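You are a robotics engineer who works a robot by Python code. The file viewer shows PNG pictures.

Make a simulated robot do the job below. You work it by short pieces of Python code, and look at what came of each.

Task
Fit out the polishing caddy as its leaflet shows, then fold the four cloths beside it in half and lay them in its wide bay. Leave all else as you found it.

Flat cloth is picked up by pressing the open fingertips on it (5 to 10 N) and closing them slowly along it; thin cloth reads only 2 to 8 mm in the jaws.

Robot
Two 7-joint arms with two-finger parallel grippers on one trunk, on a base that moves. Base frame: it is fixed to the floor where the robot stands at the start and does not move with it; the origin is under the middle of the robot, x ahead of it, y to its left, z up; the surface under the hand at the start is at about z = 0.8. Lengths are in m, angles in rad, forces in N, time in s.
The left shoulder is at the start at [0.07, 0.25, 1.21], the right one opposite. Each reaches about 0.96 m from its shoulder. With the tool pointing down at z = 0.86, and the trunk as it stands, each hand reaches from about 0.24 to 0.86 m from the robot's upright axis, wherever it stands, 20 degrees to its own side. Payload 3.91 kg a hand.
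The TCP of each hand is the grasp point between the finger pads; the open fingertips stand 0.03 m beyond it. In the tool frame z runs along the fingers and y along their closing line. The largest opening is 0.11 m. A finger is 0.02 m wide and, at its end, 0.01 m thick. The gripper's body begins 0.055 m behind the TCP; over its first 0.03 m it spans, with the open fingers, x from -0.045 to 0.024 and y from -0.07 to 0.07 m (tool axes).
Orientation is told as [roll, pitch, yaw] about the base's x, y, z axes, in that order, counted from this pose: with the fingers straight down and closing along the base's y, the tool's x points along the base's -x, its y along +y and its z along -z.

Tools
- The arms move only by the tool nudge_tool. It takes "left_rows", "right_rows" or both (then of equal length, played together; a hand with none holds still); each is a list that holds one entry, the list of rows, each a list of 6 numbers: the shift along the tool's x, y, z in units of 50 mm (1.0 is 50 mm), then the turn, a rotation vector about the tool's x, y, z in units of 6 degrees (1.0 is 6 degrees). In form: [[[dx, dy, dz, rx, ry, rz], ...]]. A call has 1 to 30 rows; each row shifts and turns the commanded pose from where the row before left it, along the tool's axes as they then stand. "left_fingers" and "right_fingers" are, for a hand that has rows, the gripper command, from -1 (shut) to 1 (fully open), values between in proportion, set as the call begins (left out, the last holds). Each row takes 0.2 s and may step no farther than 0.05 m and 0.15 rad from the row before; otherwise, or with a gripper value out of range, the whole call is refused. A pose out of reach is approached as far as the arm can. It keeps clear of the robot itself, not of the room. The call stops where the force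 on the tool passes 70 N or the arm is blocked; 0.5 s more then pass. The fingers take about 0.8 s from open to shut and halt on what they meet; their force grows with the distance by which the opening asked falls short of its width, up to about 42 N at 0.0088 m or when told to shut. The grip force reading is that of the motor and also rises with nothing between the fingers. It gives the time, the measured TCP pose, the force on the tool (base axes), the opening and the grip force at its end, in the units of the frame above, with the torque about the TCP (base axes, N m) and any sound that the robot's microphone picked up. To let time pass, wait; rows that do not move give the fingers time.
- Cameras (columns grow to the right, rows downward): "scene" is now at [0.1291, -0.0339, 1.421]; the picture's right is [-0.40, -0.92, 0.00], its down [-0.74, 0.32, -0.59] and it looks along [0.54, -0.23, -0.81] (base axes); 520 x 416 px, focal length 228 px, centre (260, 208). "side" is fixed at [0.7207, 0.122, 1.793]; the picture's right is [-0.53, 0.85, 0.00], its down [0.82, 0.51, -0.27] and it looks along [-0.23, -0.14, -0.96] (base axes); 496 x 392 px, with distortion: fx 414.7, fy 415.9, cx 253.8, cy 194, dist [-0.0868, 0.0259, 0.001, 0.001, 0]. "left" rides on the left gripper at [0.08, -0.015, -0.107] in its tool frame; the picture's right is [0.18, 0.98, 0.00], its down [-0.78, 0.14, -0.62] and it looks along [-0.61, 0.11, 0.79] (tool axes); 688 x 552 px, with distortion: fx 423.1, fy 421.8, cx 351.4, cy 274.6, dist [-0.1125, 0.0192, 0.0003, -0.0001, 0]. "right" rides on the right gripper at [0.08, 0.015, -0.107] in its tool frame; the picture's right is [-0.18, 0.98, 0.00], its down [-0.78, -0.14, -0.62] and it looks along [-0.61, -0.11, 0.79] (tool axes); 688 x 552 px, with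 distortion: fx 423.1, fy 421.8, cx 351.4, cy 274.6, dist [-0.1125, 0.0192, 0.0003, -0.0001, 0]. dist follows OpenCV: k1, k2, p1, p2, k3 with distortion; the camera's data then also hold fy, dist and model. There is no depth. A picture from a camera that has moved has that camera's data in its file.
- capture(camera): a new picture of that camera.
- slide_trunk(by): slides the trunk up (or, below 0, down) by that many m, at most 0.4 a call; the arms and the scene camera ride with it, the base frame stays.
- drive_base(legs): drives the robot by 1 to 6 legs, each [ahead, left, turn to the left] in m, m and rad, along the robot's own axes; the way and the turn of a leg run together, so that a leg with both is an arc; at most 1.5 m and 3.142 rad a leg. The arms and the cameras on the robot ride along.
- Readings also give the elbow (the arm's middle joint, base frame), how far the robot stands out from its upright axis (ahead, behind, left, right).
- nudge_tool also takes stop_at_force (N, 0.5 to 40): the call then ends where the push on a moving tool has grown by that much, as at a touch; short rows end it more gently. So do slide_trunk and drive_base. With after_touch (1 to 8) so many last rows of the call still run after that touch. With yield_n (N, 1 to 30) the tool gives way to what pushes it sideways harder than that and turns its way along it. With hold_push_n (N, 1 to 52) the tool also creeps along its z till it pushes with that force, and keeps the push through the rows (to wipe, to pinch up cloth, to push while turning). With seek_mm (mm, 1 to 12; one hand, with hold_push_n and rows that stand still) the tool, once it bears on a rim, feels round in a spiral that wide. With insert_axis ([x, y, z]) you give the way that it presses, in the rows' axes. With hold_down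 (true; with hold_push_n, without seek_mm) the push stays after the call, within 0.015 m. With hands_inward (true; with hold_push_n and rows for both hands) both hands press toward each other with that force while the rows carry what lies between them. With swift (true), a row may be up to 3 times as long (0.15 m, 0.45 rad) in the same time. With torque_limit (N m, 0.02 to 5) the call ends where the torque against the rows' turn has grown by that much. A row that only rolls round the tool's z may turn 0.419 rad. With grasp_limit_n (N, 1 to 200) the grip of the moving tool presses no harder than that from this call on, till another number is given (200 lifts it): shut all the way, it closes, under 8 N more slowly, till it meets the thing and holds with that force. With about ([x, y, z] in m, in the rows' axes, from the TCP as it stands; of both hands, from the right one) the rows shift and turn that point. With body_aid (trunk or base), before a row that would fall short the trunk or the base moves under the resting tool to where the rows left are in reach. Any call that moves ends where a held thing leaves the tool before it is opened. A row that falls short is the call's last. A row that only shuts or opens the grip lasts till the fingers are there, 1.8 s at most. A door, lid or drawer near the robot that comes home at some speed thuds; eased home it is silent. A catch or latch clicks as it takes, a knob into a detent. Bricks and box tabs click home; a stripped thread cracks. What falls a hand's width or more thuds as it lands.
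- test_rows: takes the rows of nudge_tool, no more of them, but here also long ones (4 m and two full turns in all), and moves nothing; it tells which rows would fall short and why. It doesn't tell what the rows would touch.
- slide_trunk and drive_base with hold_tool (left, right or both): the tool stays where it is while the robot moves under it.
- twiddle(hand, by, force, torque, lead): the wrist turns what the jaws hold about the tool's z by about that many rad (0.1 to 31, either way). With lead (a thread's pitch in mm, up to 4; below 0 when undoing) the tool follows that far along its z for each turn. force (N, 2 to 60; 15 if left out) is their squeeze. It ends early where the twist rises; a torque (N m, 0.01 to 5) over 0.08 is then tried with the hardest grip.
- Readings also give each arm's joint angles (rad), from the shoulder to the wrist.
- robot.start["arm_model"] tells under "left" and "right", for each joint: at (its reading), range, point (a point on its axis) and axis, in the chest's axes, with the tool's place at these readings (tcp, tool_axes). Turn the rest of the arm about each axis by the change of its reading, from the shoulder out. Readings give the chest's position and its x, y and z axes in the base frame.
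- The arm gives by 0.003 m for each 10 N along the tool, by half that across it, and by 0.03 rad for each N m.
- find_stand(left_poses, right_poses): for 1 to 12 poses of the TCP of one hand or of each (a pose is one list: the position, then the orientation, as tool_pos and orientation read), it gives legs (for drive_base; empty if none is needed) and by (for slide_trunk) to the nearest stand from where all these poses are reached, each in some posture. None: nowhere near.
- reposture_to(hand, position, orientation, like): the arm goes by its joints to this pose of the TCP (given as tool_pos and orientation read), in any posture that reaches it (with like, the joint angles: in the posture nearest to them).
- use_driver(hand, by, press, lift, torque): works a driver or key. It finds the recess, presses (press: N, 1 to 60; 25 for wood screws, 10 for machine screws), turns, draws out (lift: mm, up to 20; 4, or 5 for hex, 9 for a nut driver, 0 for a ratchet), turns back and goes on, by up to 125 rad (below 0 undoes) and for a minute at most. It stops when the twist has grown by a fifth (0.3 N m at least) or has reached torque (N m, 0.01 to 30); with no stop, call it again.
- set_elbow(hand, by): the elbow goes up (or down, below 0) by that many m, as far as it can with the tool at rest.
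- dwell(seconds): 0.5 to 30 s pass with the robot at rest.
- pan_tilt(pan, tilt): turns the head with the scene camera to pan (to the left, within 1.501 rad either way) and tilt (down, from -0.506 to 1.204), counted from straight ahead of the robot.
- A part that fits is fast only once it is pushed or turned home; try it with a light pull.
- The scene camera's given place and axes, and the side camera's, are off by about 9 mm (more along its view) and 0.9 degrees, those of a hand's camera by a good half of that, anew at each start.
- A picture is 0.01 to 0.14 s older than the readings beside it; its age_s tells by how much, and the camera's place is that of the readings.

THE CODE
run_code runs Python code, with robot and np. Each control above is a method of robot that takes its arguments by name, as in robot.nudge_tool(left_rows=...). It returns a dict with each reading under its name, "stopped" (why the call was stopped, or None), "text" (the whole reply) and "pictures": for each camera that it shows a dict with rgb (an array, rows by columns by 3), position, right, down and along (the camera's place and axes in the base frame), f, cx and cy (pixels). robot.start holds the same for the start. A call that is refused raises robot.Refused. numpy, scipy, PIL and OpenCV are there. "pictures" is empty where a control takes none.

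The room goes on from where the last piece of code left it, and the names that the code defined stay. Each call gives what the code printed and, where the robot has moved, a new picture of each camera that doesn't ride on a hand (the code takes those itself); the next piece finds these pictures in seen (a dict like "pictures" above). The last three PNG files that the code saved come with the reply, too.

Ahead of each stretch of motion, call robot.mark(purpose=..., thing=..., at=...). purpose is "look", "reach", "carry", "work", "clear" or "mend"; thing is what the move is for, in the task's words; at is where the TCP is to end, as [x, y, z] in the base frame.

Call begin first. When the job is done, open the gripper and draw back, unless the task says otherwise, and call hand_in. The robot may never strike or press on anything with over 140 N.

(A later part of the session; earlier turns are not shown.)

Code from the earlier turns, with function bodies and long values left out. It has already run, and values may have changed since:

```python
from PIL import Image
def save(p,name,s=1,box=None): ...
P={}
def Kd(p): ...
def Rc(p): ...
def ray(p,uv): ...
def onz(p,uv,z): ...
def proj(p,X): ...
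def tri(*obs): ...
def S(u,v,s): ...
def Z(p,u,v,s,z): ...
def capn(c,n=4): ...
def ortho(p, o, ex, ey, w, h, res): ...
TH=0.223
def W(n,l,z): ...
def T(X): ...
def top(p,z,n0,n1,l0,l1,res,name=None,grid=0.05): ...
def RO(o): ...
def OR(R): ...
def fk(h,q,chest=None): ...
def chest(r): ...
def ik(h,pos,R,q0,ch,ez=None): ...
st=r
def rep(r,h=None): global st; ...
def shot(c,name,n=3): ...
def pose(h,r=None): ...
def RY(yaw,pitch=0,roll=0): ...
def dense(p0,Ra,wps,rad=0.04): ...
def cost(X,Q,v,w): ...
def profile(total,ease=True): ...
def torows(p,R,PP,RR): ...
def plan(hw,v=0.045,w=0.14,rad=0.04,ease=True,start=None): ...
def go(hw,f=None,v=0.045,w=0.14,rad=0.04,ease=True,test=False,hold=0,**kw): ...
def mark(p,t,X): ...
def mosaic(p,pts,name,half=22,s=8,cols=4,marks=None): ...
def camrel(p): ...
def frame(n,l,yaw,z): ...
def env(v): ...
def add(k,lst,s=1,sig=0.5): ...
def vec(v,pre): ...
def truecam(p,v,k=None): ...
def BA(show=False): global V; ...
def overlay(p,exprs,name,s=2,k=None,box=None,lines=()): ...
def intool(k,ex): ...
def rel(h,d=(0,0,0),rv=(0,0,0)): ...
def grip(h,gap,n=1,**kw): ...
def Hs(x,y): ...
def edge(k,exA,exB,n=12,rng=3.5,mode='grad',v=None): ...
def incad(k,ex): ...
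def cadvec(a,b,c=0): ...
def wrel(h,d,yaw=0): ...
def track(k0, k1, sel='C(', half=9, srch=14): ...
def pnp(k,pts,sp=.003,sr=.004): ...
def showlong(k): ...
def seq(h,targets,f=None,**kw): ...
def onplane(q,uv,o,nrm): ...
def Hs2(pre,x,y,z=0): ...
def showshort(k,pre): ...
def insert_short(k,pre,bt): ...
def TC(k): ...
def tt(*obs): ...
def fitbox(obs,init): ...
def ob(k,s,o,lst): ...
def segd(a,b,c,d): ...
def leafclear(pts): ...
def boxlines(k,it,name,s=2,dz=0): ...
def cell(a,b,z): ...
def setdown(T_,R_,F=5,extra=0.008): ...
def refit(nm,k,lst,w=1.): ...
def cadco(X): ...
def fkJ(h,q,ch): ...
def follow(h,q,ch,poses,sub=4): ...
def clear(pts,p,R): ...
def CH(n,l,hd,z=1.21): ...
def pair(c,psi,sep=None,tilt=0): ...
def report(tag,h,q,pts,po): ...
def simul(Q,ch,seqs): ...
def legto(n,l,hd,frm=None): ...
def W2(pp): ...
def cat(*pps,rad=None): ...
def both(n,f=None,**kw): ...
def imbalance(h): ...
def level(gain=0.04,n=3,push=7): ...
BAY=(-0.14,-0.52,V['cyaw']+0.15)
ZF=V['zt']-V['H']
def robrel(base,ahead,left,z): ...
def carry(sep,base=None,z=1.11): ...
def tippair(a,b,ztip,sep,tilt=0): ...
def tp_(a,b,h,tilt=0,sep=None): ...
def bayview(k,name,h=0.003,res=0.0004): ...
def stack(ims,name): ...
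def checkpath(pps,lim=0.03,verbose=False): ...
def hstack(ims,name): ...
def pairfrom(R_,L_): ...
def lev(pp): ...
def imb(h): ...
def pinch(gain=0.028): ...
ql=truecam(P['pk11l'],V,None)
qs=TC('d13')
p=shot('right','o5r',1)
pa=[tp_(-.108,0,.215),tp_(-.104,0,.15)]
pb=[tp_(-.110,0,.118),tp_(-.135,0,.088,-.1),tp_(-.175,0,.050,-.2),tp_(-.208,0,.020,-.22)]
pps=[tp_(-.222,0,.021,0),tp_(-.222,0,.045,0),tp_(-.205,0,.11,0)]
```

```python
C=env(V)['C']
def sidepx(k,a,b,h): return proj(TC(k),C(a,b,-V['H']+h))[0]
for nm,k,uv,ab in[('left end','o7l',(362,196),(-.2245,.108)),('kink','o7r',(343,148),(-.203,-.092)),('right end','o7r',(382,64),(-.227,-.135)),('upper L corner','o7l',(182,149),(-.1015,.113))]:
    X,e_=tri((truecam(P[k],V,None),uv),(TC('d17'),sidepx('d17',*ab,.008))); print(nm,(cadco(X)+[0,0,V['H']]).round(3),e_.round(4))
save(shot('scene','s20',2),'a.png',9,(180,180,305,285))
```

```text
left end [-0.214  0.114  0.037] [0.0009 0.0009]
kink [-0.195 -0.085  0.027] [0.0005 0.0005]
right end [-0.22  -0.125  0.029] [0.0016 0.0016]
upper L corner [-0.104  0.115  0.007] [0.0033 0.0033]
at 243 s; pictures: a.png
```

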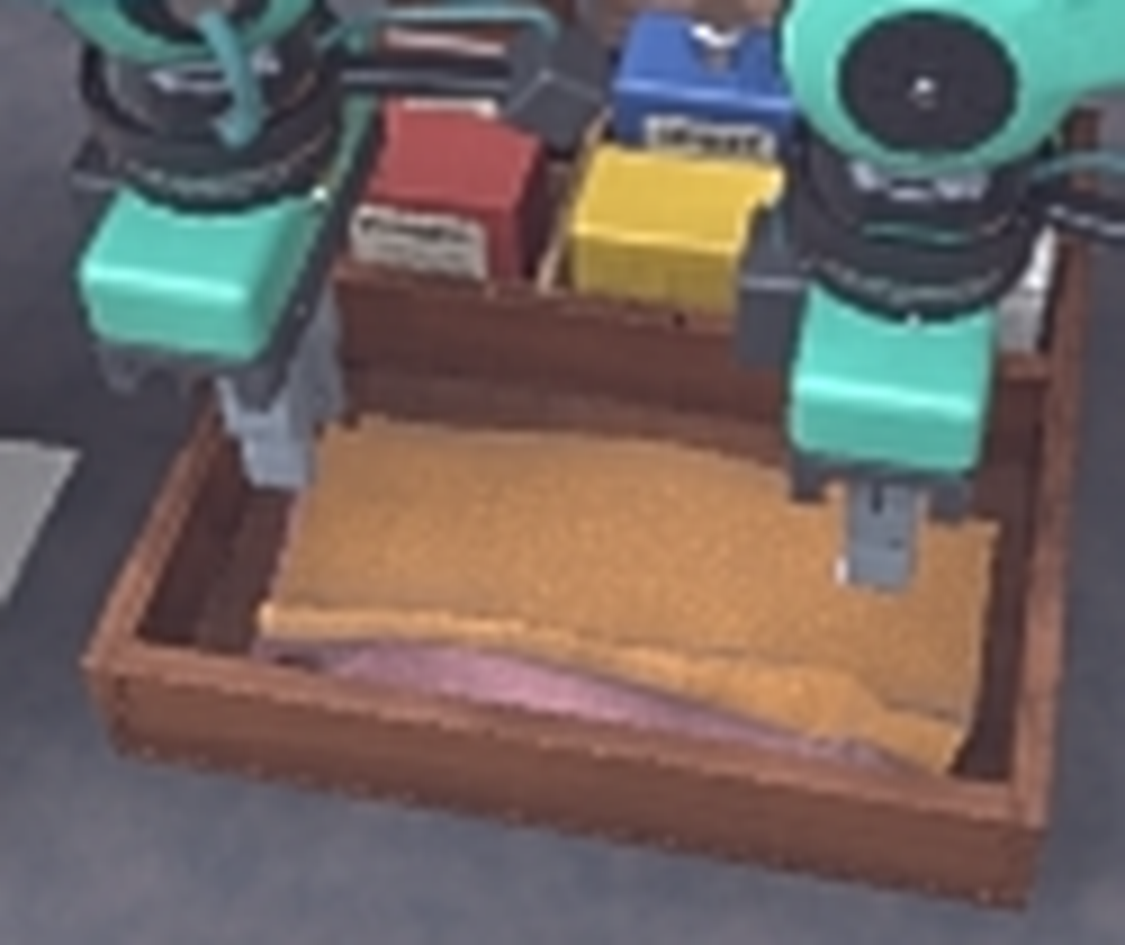

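```python
SEP=0.195
mark('reach','the teal cloth',W(.66,.335,.829))
pp=carry(SEP); checkpath([pp])
go(W2(pp),f=0.042,v=0.04)
rep(robot.drive_base(legs=[legto(0.02,0.44,TH+0.03)])); print(T(np.r_[st['robot x, y, heading'][:2],0]))
shot('right','t1r');shot('left','t1l');shot('scene','s21',4)
hstack([top(truecam(P[k],V,None),.799,0.49,0.83,0.26,0.60,0.0006) for k in('t1r','t1l','s21')],'c.png')
```

```text
left leaflet clearance [0.239 0.084 0.061] joint margin [1.08 0.75 0.49 0.66 1.39 0.52 2.  ]
right leaflet clearance [0.578 0.271 0.25 ] joint margin [1.09 0.64 0.55 0.64 0.94 0.52 2.46]
left T=[ 0.5536 -0.2085  1.1097] o=[ 0.    -0.002  1.871] F=[-0.4, -0.2, 0.4] M=[0.03, -0.07, -0.01] gap=0.0422 gf=0.0 q=[ 1.9   0.36 -1.93  1.16 -1.2   1.48 -0.99] el=[ 0.22 -0.05  1.33]
right T=[ 0.5693 -0.4022  1.1091] o=[0.002 0.    1.866] F=[0.0, 0.2, 0.1] M=[-0.04, 0.0, 0.0] gap=0.0422 gf=0.1 q=[ 1.87  0.24 -1.85  1.19  1.92 -1.5  -0.52] el=[ 0.39 -0.73  1.32]
t=245.1 stopped=None base=[-0.0062, -0.5219, 0.448] chest z=1.211 ["left joints allow a turn about the tool's z of: [1.92, -4.189]", "right joints allow a turn about the tool's z of: [3.84, -2.443]"]
left T=[0.7382 0.5972 1.11  ] o=[ 0.    -0.003  1.681] F=[0.3, 0.1, 0.5] M=[0.0, 0.03, -0.01] gap=0.0422 gf=0.0 q=[ 1.9   0.36 -1.93  1.16 -1.2   1.48 -0.99] el=[0.44 0.82 1.33]
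right T=[0.7171 0.4037 1.1091] o=[0.002 0.    1.675] F=[0.0, 0.2, 0.3] M=[-0.04, 0.0, 0.0] gap=0.0422 gf=0.0 q=[ 1.87  0.24 -1.85  1.19  1.92 -1.5  -0.52] el=[0.48 0.12 1.32]
t=250.2 stopped=None base=[-0.0803, 0.4239, 0.261] chest z=1.211 []
[0.0154 0.4312 0.    ]
at 250 s; pictures: scene, side, c.png
```

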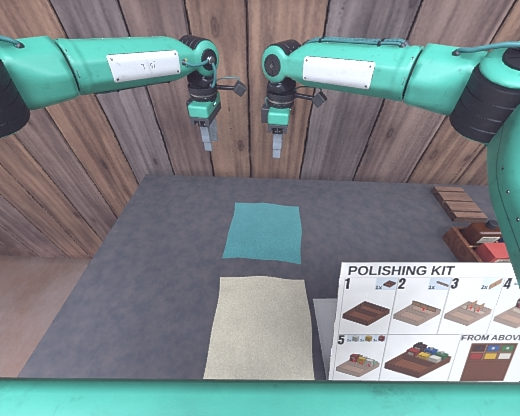

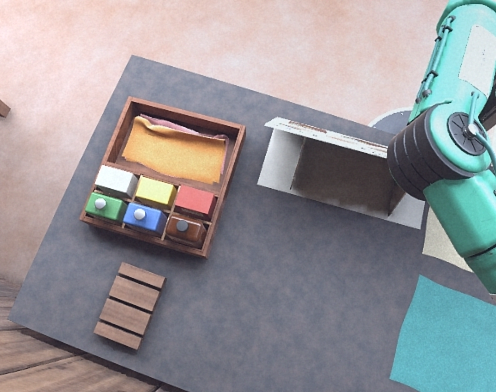

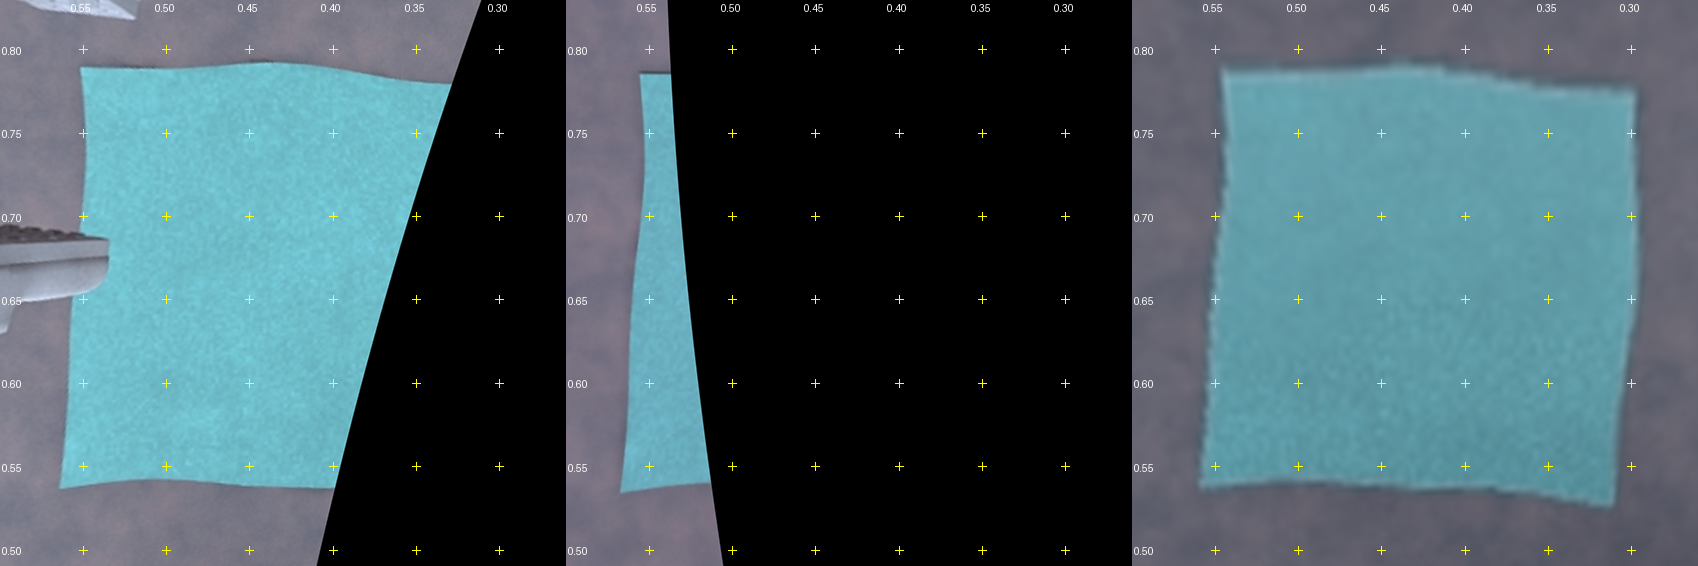

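```python
import inspect
CC,PSI,SEP=pairfrom((.652,.333),(.660,.528))
print(CC,PSI-TH,SEP)
pps=[pair(W(*CC,.93),PSI,SEP),lev(pair(W(*CC,.837),PSI,SEP))]
try: checkpath(pps)
except AssertionError: print('too close')
shot('scene','t0s'); shot('side','t0d'); shot('left','t0l')
save(P['t0s']['rgb'],'a.png') if False else None
Image.fromarray(P['t0s']['rgb']).resize((1040,832)).save('a.png')
Image.fromarray(P['t0d']['rgb']).resize((992,784)).save('b.png')
Image.fromarray(P['t0l']['rgb']).save('c.png')
print(st['text'])
```

```text
(np.float64(0.656), np.float64(0.4305)) -0.04100264744532747 0.1951640335717624
left leaflet clearance [0.42  0.32  0.311] joint margin [1.07 0.67 0.47 1.1  1.43 0.52 2.  ]
right leaflet clearance [0.069 0.104 0.209] joint margin [1.1  0.64 0.52 0.99 0.94 0.51 2.47]
clock: 250.2
left_tool_pos: [0.5878, 0.7457, 1.11]
left_orientation: [0.0, -0.003, 1.681]
left_contact_force: [0.3, 0.1, 0.5]
left_moment: [0.0, 0.03, -0.01]
left_finger_gap: 0.0422
left_grasp_force: 0.0
left_joint angles: [1.901, 0.356, -1.929, 1.159, -1.197, 1.484, -0.99]
left_elbow: [0.244, 0.8951, 1.3281]
right_tool_pos: [0.6101, 0.5523, 1.1091]
right_orientation: [0.002, 0.0, 1.675]
right_contact_force: [0.0, 0.2, 0.3]
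right_moment: [-0.04, 0.0, 0.0]
right_finger_gap: 0.0422
right_grasp_force: 0.0
right_joint angles: [1.874, 0.244, -1.852, 1.192, 1.918, -1.496, -0.524]
right_elbow: [0.4372, 0.221, 1.3231]
trunk travel left (down, up): [-0.646, 0.294]
robot x, y, heading: [-0.0803, 0.4239, 0.261]
stands out: [0.78, 0.29, 0.46, 0.41]
chest position: [-0.0732, 0.4253, 1.2109]
chest axes: [[0.9666, 0.2564, -0.0049], [-0.2564, 0.9666, 0.0003], [0.0048, 0.0009, 1.0]]
head pan, tilt: [0.0, 0.801]
at 250 s; pictures: a.png, b.png, c.png
```

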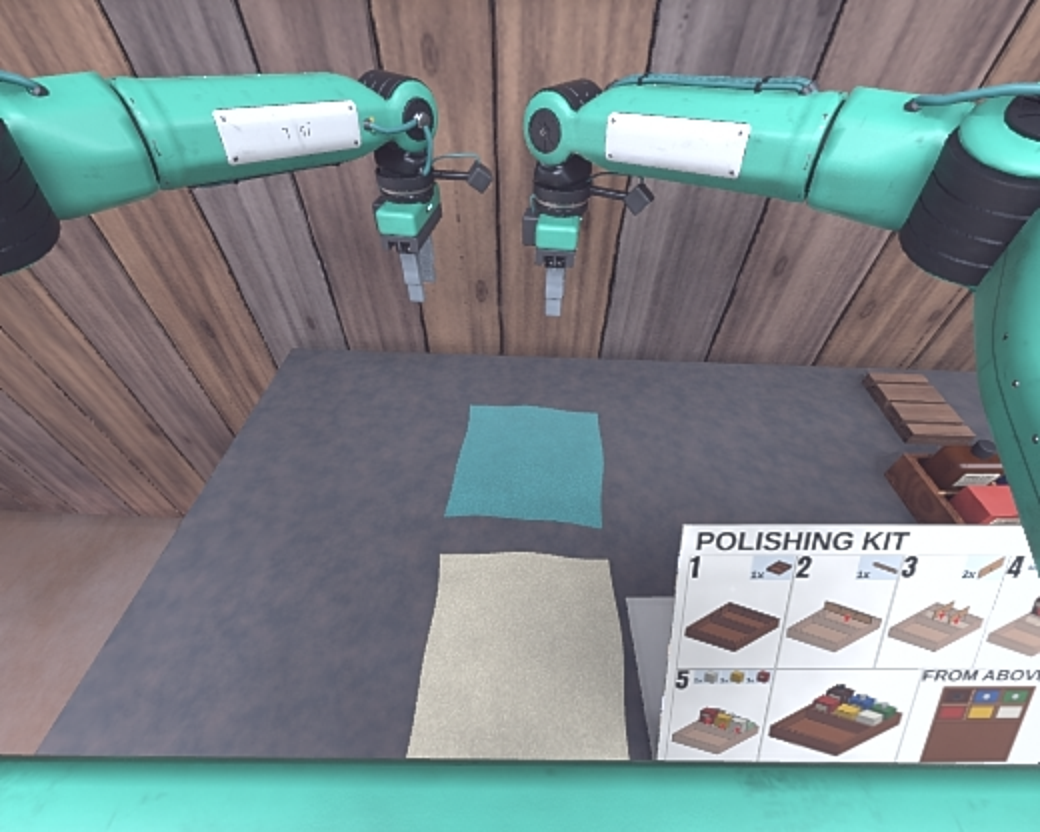

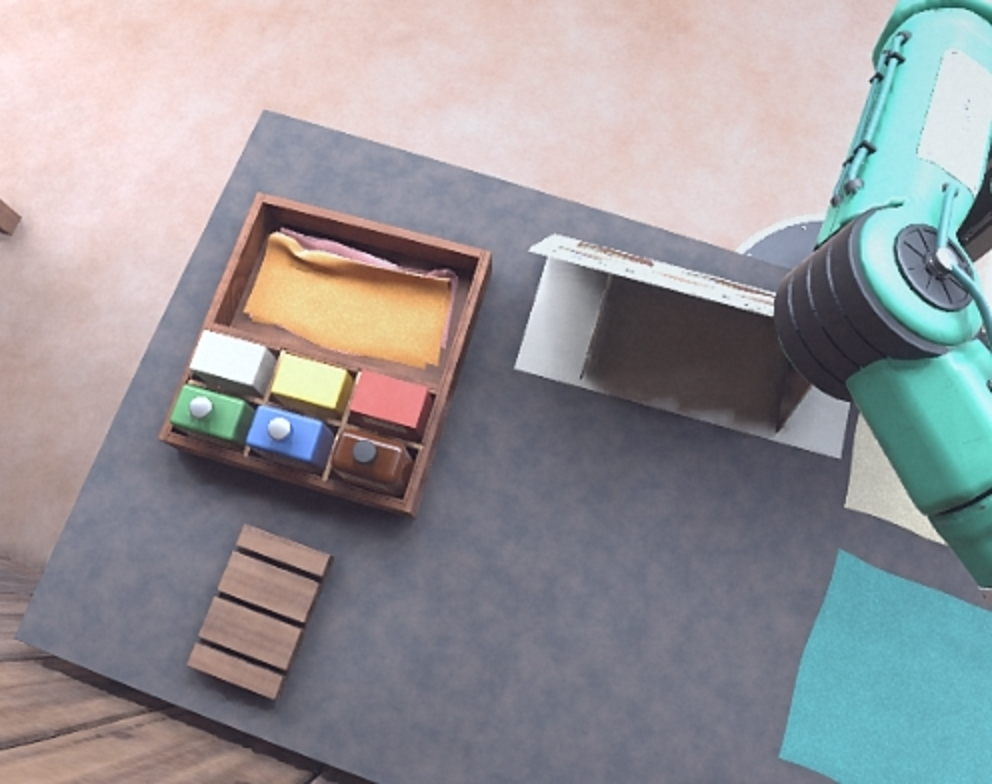

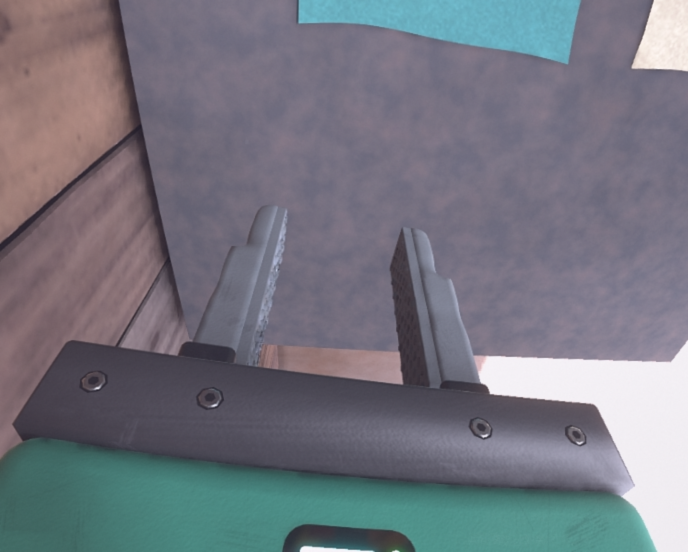

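```python
mark('reach','the teal cloth',W(*CC,.837))
go(cat(*pps),v=0.04,rad=0.08)
shot('left','t1l');shot('right','t1r');shot('scene','t1s')
hstack([Image.fromarray(P['t1l']['rgb']),Image.fromarray(P['t1r']['rgb'])],'a.png')
print(T(pose('left')[0]),T(pose('right')[0]))
```

```text
left T=[0.6597 0.5285 0.8368] o=[ 0.002 -0.002  1.749] F=[0.1, -0.2, 0.6] M=[0.04, -0.01, 0.01] gap=0.0422 gf=0.1 q=[ 1.58  0.28 -2.09  1.36 -1.44  1.07 -0.61] el=[0.46 0.79 1.21]
right T=[0.6521 0.3332 0.8365] o=[0.002 0.005 1.752] F=[0.2, 0.8, -0.3] M=[-0.12, 0.03, 0.01] gap=0.0422 gf=0.1 q=[ 1.57  0.41 -2.05  1.46  1.62 -1.09 -0.45] el=[0.47 0.05 1.2 ]
t=252.5 stopped=None base=[-0.0803, 0.4239, 0.261] chest z=1.210 ["left joints allow a turn about the tool's z of: [2.269, -3.665]", "right joints allow a turn about the tool's z of: [3.491, -2.443]"]
[0.6597 0.5285 0.8368] [0.6521 0.3332 0.8365]
at 252 s; pictures: scene, side, a.png
```

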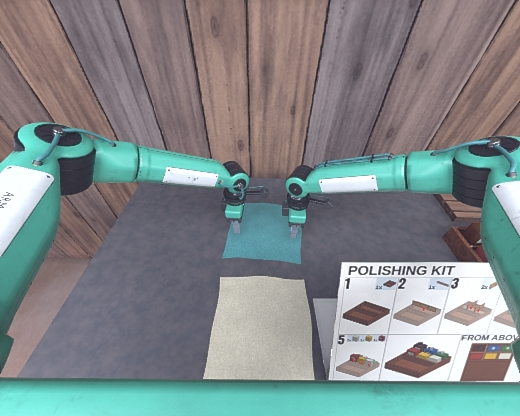

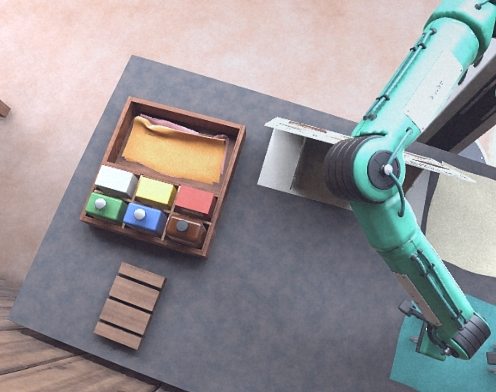

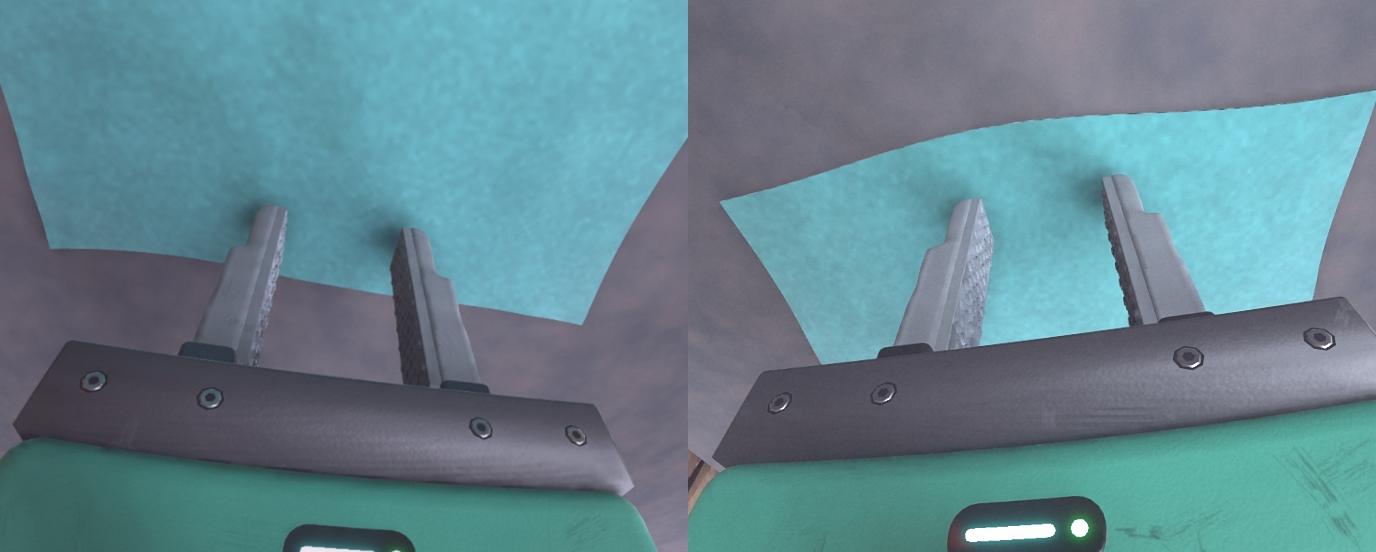

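```python
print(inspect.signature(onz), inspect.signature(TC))
for k,uvs in (('t1l',[(50,248),(583,324)]),('t1r',[(32,201),(686,90)])):
    q=truecam(P[k],V,None)
    pts=[T(onz(q,uv,0.799)) for uv in uvs]
    print(k,np.round(pts,4),np.mean(pts,0).round(4))
```

```text
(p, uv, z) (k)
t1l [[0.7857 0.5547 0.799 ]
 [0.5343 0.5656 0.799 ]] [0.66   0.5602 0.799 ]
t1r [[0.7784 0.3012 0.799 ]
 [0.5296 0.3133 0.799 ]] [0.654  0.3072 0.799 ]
at 252 s; pictures: none, as the robot has not moved
```

```python
mark('work','the teal cloth',W(*CC,.829))
both(5,hold_push_n=7,hold_down=True)
print(imb('left'),imb('right'))
pinch()
shot('left','t2l');shot('right','t2r')
hstack([Image.fromarray(P['t2l']['rgb']),Image.fromarray(P['t2r']['rgb'])],'a.png')
```

```text
left T=[0.6599 0.5279 0.8292] o=[ 0.    -0.002  1.749] F=[-0.1, 1.7, 9.0] M=[0.09, 0.11, -0.04] gap=0.0422 gf=0.0 q=[ 1.57  0.27 -2.09  1.34 -1.45  1.06 -0.62] el=[0.46 0.79 1.2 ]
right T=[0.6518 0.333  0.8292] o=[-0.001  0.005  1.752] F=[-0.2, -0.7, 8.5] M=[-0.06, 0.0, 0.01] gap=0.0422 gf=0.0 q=[ 1.55  0.41 -2.05  1.45  1.61 -1.09 -0.45] el=[0.48 0.06 1.19]
t=253.6 stopped=None base=[-0.0803, 0.4239, 0.261] chest z=1.211 ["left joints allow a turn about the tool's z of: [2.269, -3.665]", "right joints allow a turn about the tool's z of: [3.491, -2.443]"]
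[-0.0679  8.9966] [-0.0485  8.4969]
left T=[0.6594 0.5281 0.8292] o=[0.    0.    1.747] F=[0.3, -1.3, 6.6] M=[0.09, -0.04, 0.0] gap=0.0000 gf=17.5 q=[ 1.57  0.28 -2.09  1.34 -1.45  1.06 -0.62] el=[0.46 0.79 1.2 ]
right T=[0.6521 0.3338 0.8292] o=[ 0.003 -0.005  1.752] F=[-2.3, 0.8, 8.6] M=[-0.03, -0.01, 0.01] gap=0.0053 gf=26.8 q=[ 1.55  0.41 -2.04  1.45  1.61 -1.09 -0.46] el=[0.47 0.05 1.19]
t=255.8 stopped=None base=[-0.0803, 0.4239, 0.261] chest z=1.210 ["left joints allow a turn about the tool's z of: [2.269, -3.665]", "right joints allow a turn about the tool's z of: [3.491, -2.443]"]
at 256 s; pictures: scene, side, a.png
```

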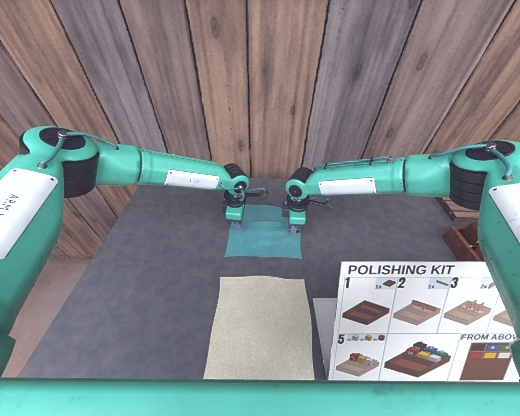

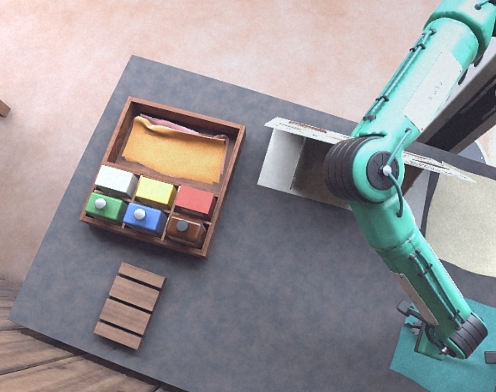

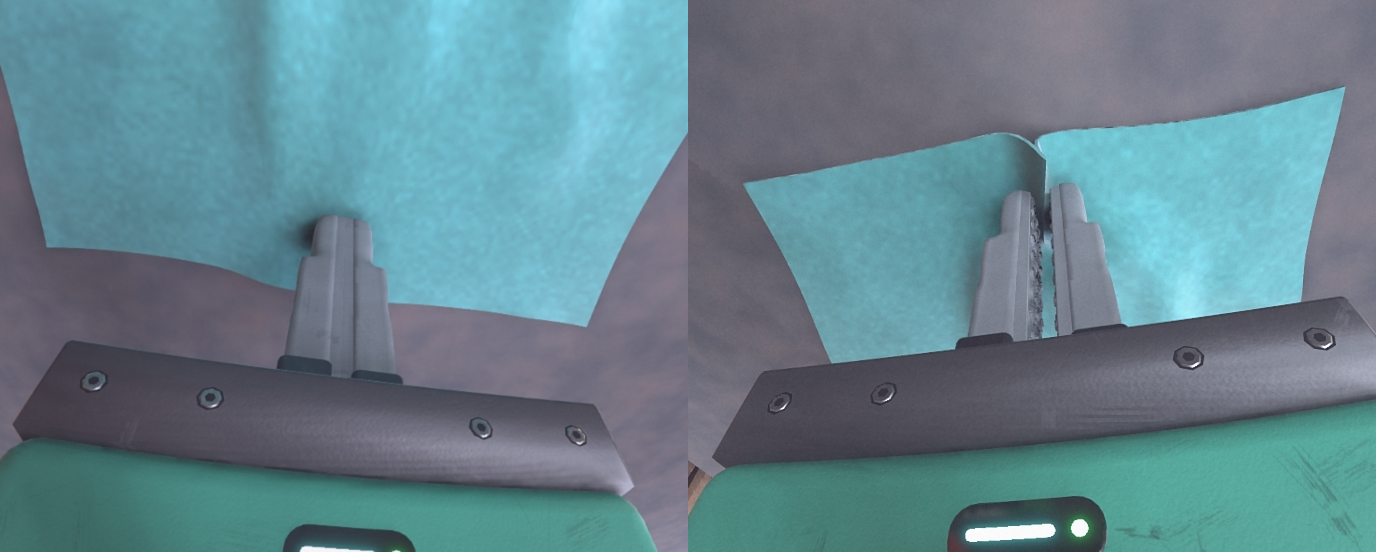

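```python
pl,Rl=pose('left')
mark('mend','the teal cloth',pl)
rep(robot.nudge_tool(left_rows=[[[0,0,-0.16,0,0,0]]]),'left')
rep(robot.nudge_tool(left_rows=[[[0.]*6]*2],left_fingers=float(0.054/0.055-1)),'left')
F0=np.array(st['left_contact_force']);M0=np.array(st['left_moment'])
rep(robot.nudge_tool(left_rows=[[[0.]*6]*5],hold_push_n=8,hold_down=True),'left')
p,R=pose('left');print(R.T@(np.array(st['left_contact_force'])-F0),R.T@(np.array(st['left_moment'])-M0),imb('left'))
shot('left','t3l');Image.fromarray(P['t3l']['rgb']).save('a.png')
```

```text
left T=[0.6598 0.5283 0.8348] o=[0.002 0.    1.749] F=[0.0, 0.0, 0.1] M=[0.01, 0.0, -0.01] gap=0.0000 gf=17.6 q=[ 1.58  0.28 -2.09  1.35 -1.44  1.07 -0.62] el=[0.46 0.79 1.2 ]
t=256.4 stopped=None base=[-0.0803, 0.4239, 0.261] chest z=1.210 ["left joints allow a turn about the tool's z of: [2.269, -3.665]"]
left T=[0.6593 0.5283 0.8346] o=[0.004 0.    1.749] F=[0.1, -0.2, 0.2] M=[0.04, -0.01, -0.02] gap=0.0543 gf=0.0 q=[ 1.58  0.28 -2.09  1.35 -1.44  1.07 -0.62] el=[0.46 0.79 1.2 ]
t=257.4 stopped=None base=[-0.0803, 0.4239, 0.261] chest z=1.210 ["left joints allow a turn about the tool's z of: [2.269, -3.665]"]
left T=[0.6603 0.5277 0.8295] o=[ 0.003 -0.004  1.751] F=[1.9, 0.4, 6.8] M=[0.02, -0.04, -0.01] gap=0.0532 gf=0.1 q=[ 1.57  0.27 -2.09  1.34 -1.44  1.07 -0.62] el=[0.46 0.79 1.2 ]
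t=259.1 stopped=None base=[-0.0803, 0.4239, 0.261] chest z=1.210 ["left joints allow a turn about the tool's z of: [2.269, -3.665]"]
[-0.2941 -1.8586 -6.6045] [ 0.0259  0.0251 -0.01  ] [0.2734 6.8055]
at 259 s; pictures: scene, side, a.png
```

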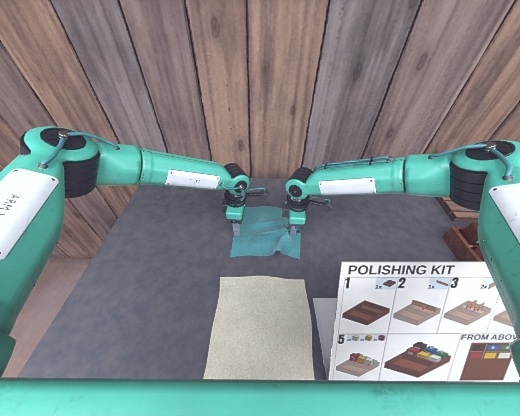

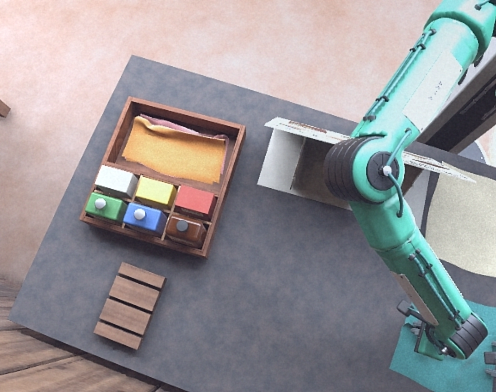

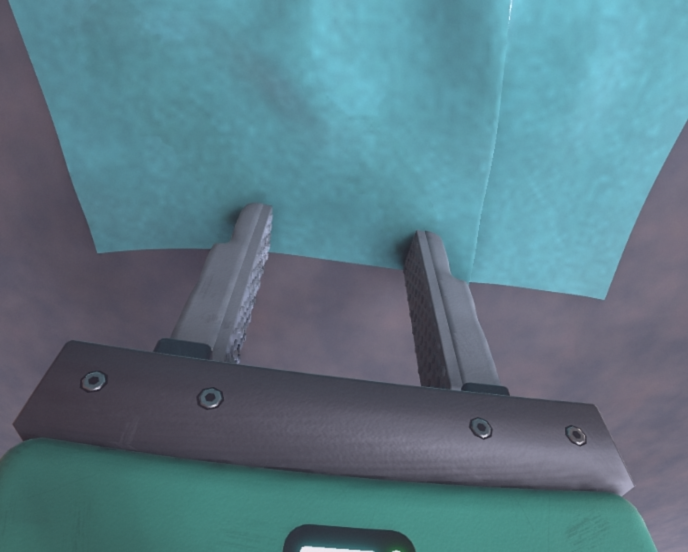

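```python
shot('right','t3r');shot('scene','t3s',5);shot('side','t3d',5)
Image.fromarray(P['t3s']['rgb']).crop((210,185,320,275)).resize((990,810),Image.BICUBIC).save('a.png')
Image.fromarray(P['t3r']['rgb']).save('b.png')
a=top(truecam(P['t3l'],V,None),0.799,0.48,0.84,0.26,0.62,0.0006,None)
b=top(truecam(P['t3s'],V,None),0.799,0.48,0.84,0.26,0.62,0.0006,None)
hstack([a,b],'c.png')
print(st['right_finger_gap'],st['right_contact_force'])
```

```text
0.0049 [-2.5, 0.3, 8.8]
at 259 s; pictures: a.png, b.png, c.png
```

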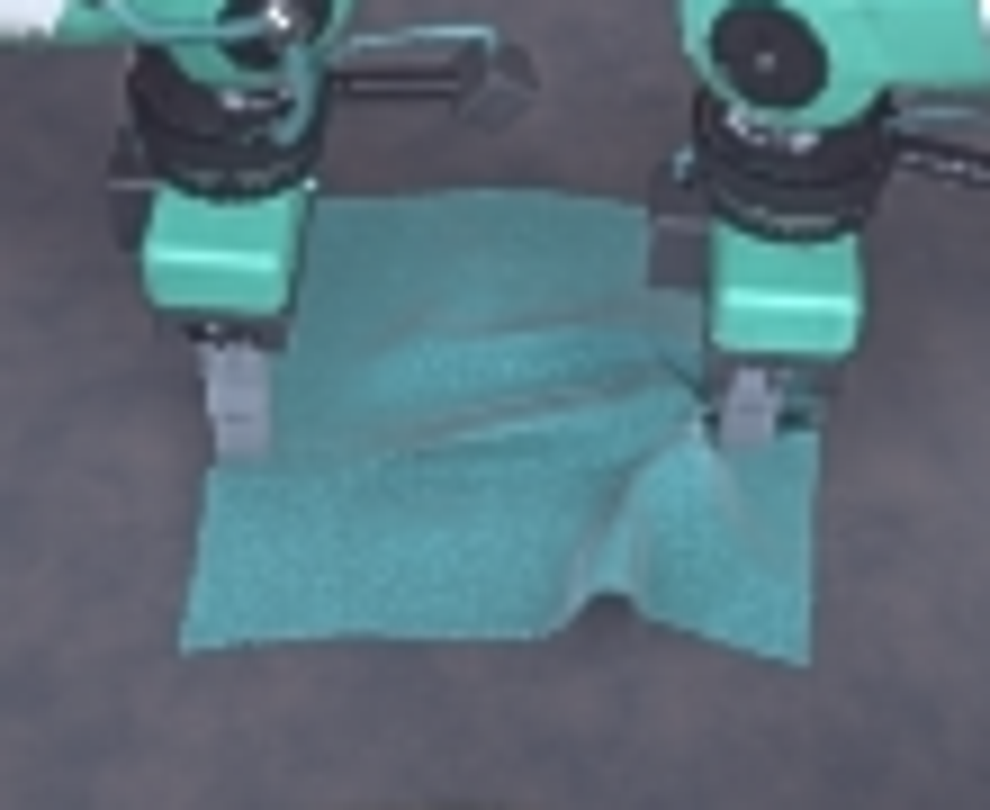

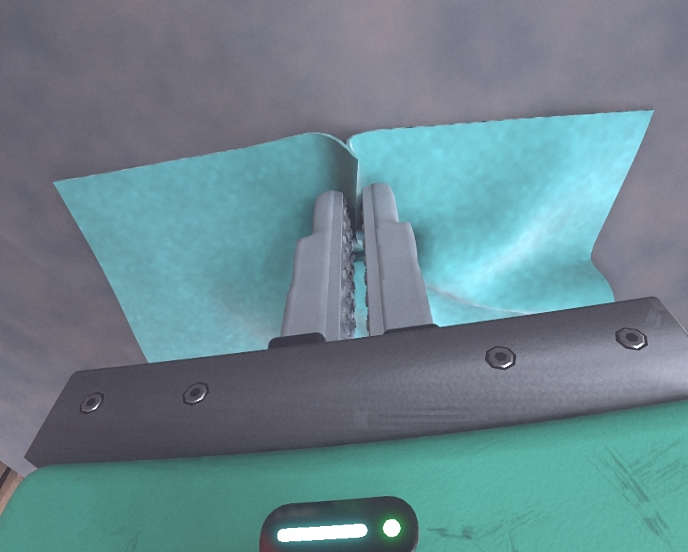

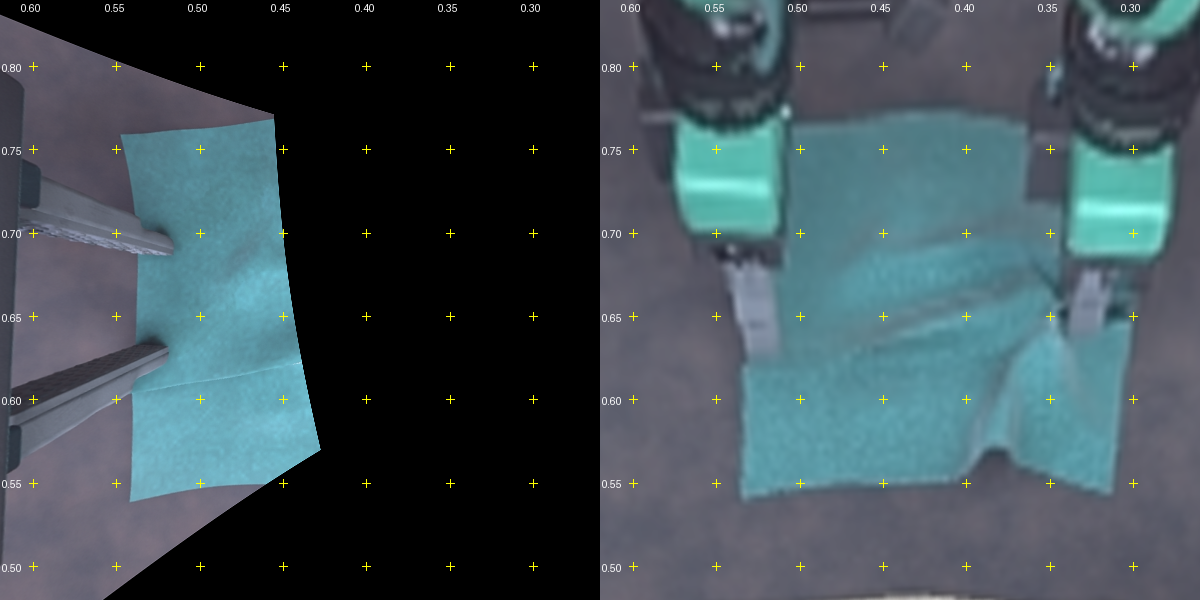

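```python
shot('left','t3l',8)
im=Image.fromarray(P['t3l']['rgb'])
im.crop((340,0,688,340)).resize((1044,1020),Image.BICUBIC).save('a.png')
Image.fromarray(P['t2l']['rgb']).crop((200,120,500,380)).resize((1050,910),Image.BICUBIC).save('b.png')
Image.fromarray(P['t3d']['rgb']).crop((376,280,496,392)).resize((960,896),Image.BICUBIC).save('c.png')
```

```text
at 259 s; pictures: a.png, b.png, c.png
```

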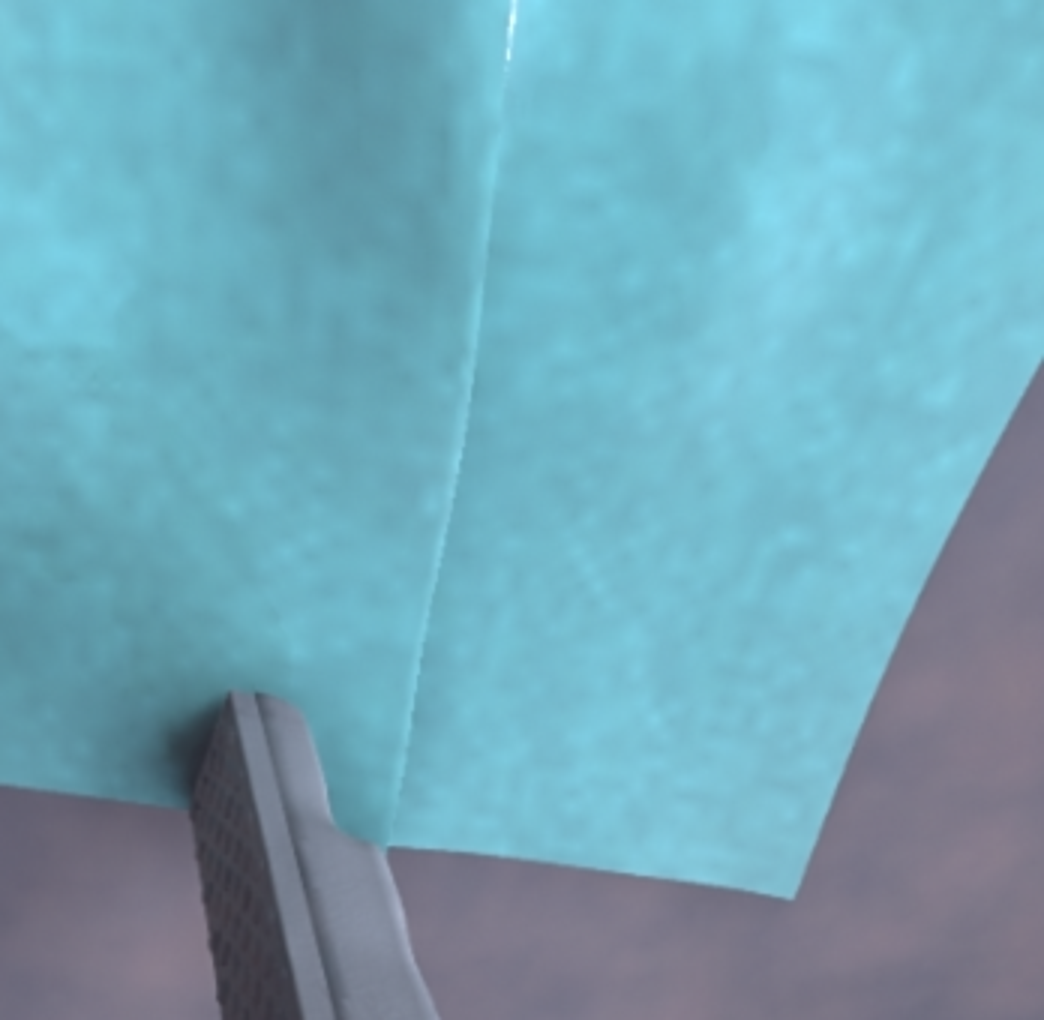

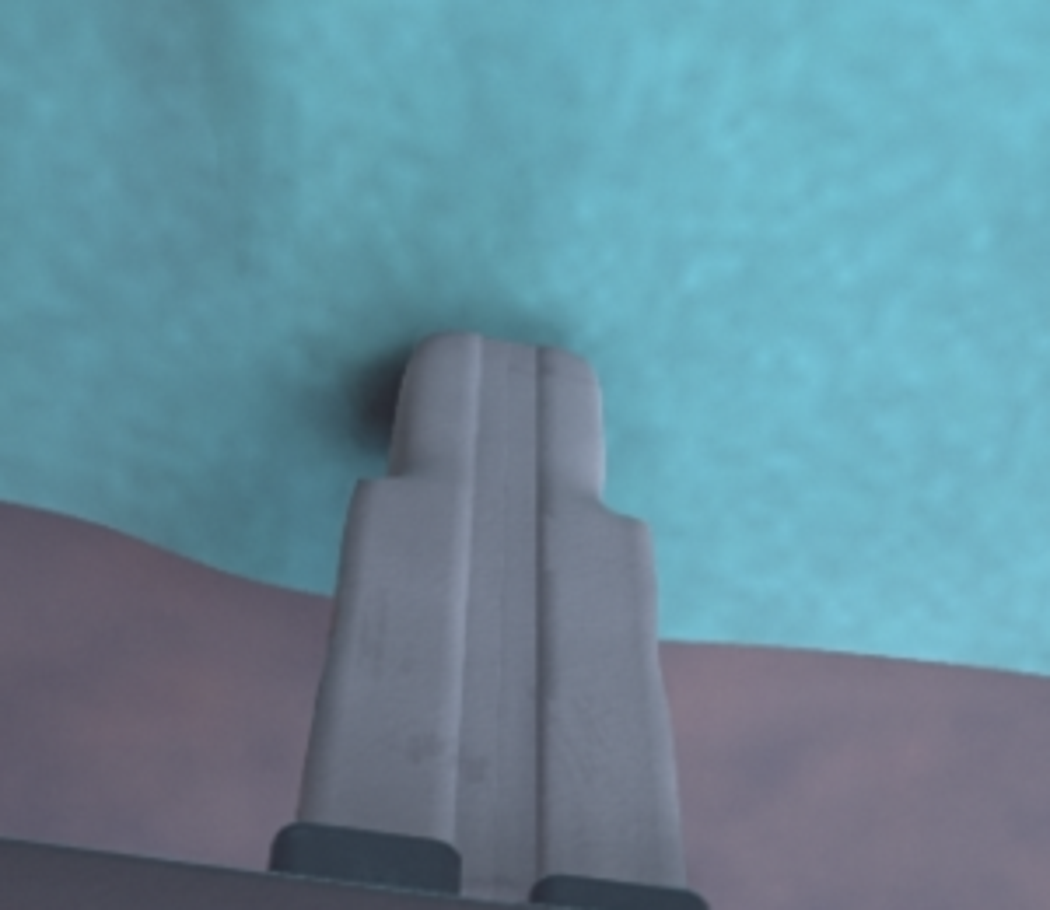

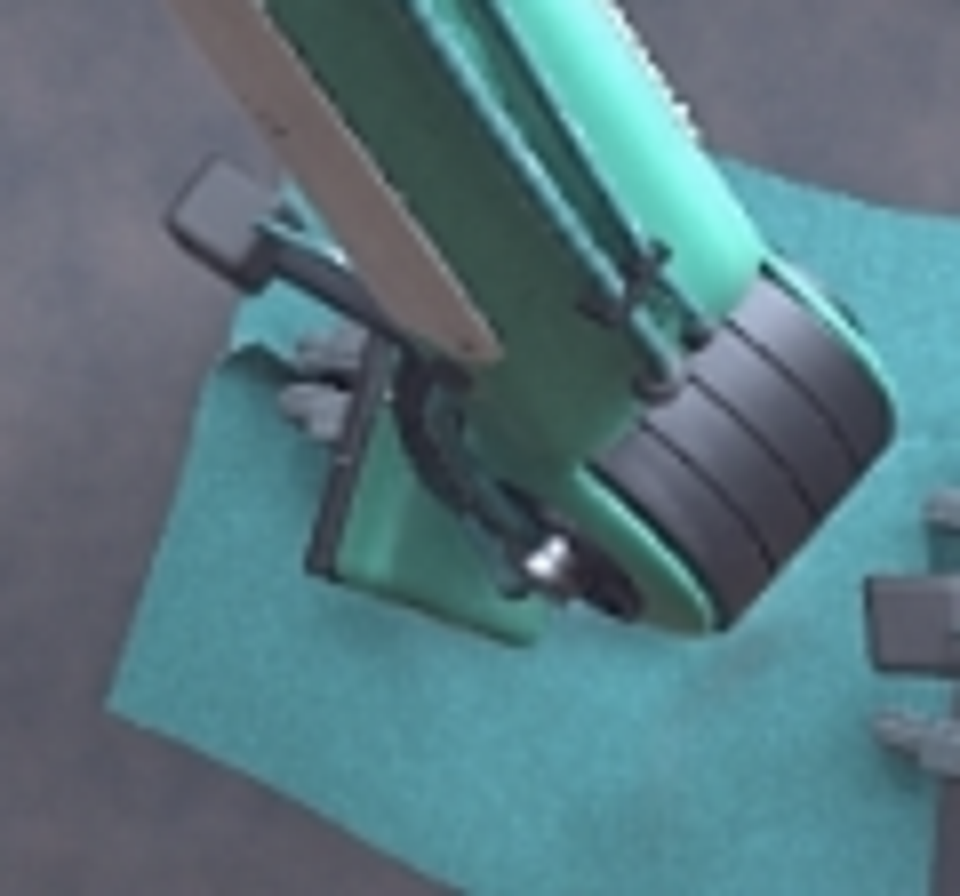

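```python
pl,Rl=pose('left')
d=W(.026,.017,0)-W(0,0,0)
mark('mend','the teal cloth',pl+d)
s=Rl.T@d/0.05; s[2]=0
prof=np.array([.08,.16,.2,.2,.18,.12,.06]); prof/=prof.sum()
rep(robot.nudge_tool(left_rows=[[[float(s[0]*k),float(s[1]*k),0,0,0,0] for k in prof]],hold_push_n=5),'left')
shot('left','t4l')
rep(robot.nudge_tool(left_rows=[[[0,0,-0.14,0,0,0],[0,0,-0.2,0,0,0]]]),'left')
shot('left','t5l');shot('scene','t5s',5)
hstack([Image.fromarray(P['t4l']['rgb']),Image.fromarray(P['t5l']['rgb'])],'a.png')
a=top(truecam(P['t5l'],V,None),0.799,0.48,0.84,0.26,0.62,0.0006,None)
b=top(truecam(P['t5s'],V,None),0.799,0.48,0.84,0.26,0.62,0.0006,None)
hstack([a,b],'c.png')
```

```text
left T=[0.6835 0.5435 0.8291] o=[0.007 0.    1.747] F=[-3.8, -2.8, 6.1] M=[-0.08, -0.03, -0.04] gap=0.0536 gf=0.0 q=[ 1.55  0.28 -2.07  1.25 -1.42  1.09 -0.71] el=[0.46 0.79 1.19]
t=260.9 stopped=None base=[-0.0803, 0.4239, 0.261] chest z=1.210 ["left joints allow a turn about the tool's z of: [2.269, -3.84]"]
left T=[0.6855 0.5457 0.8446] o=[ 0.005 -0.003  1.75 ] F=[0.1, 0.1, -0.2] M=[0.0, 0.0, -0.01] gap=0.0540 gf=0.1 q=[ 1.57  0.29 -2.06  1.27 -1.41  1.11 -0.71] el=[0.46 0.79 1.2 ]
t=261.9 stopped=None base=[-0.0803, 0.4239, 0.261] chest z=1.210 ["left joints allow a turn about the tool's z of: [2.269, -3.84]"]
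at 262 s; pictures: scene, side, a.png, c.png
```

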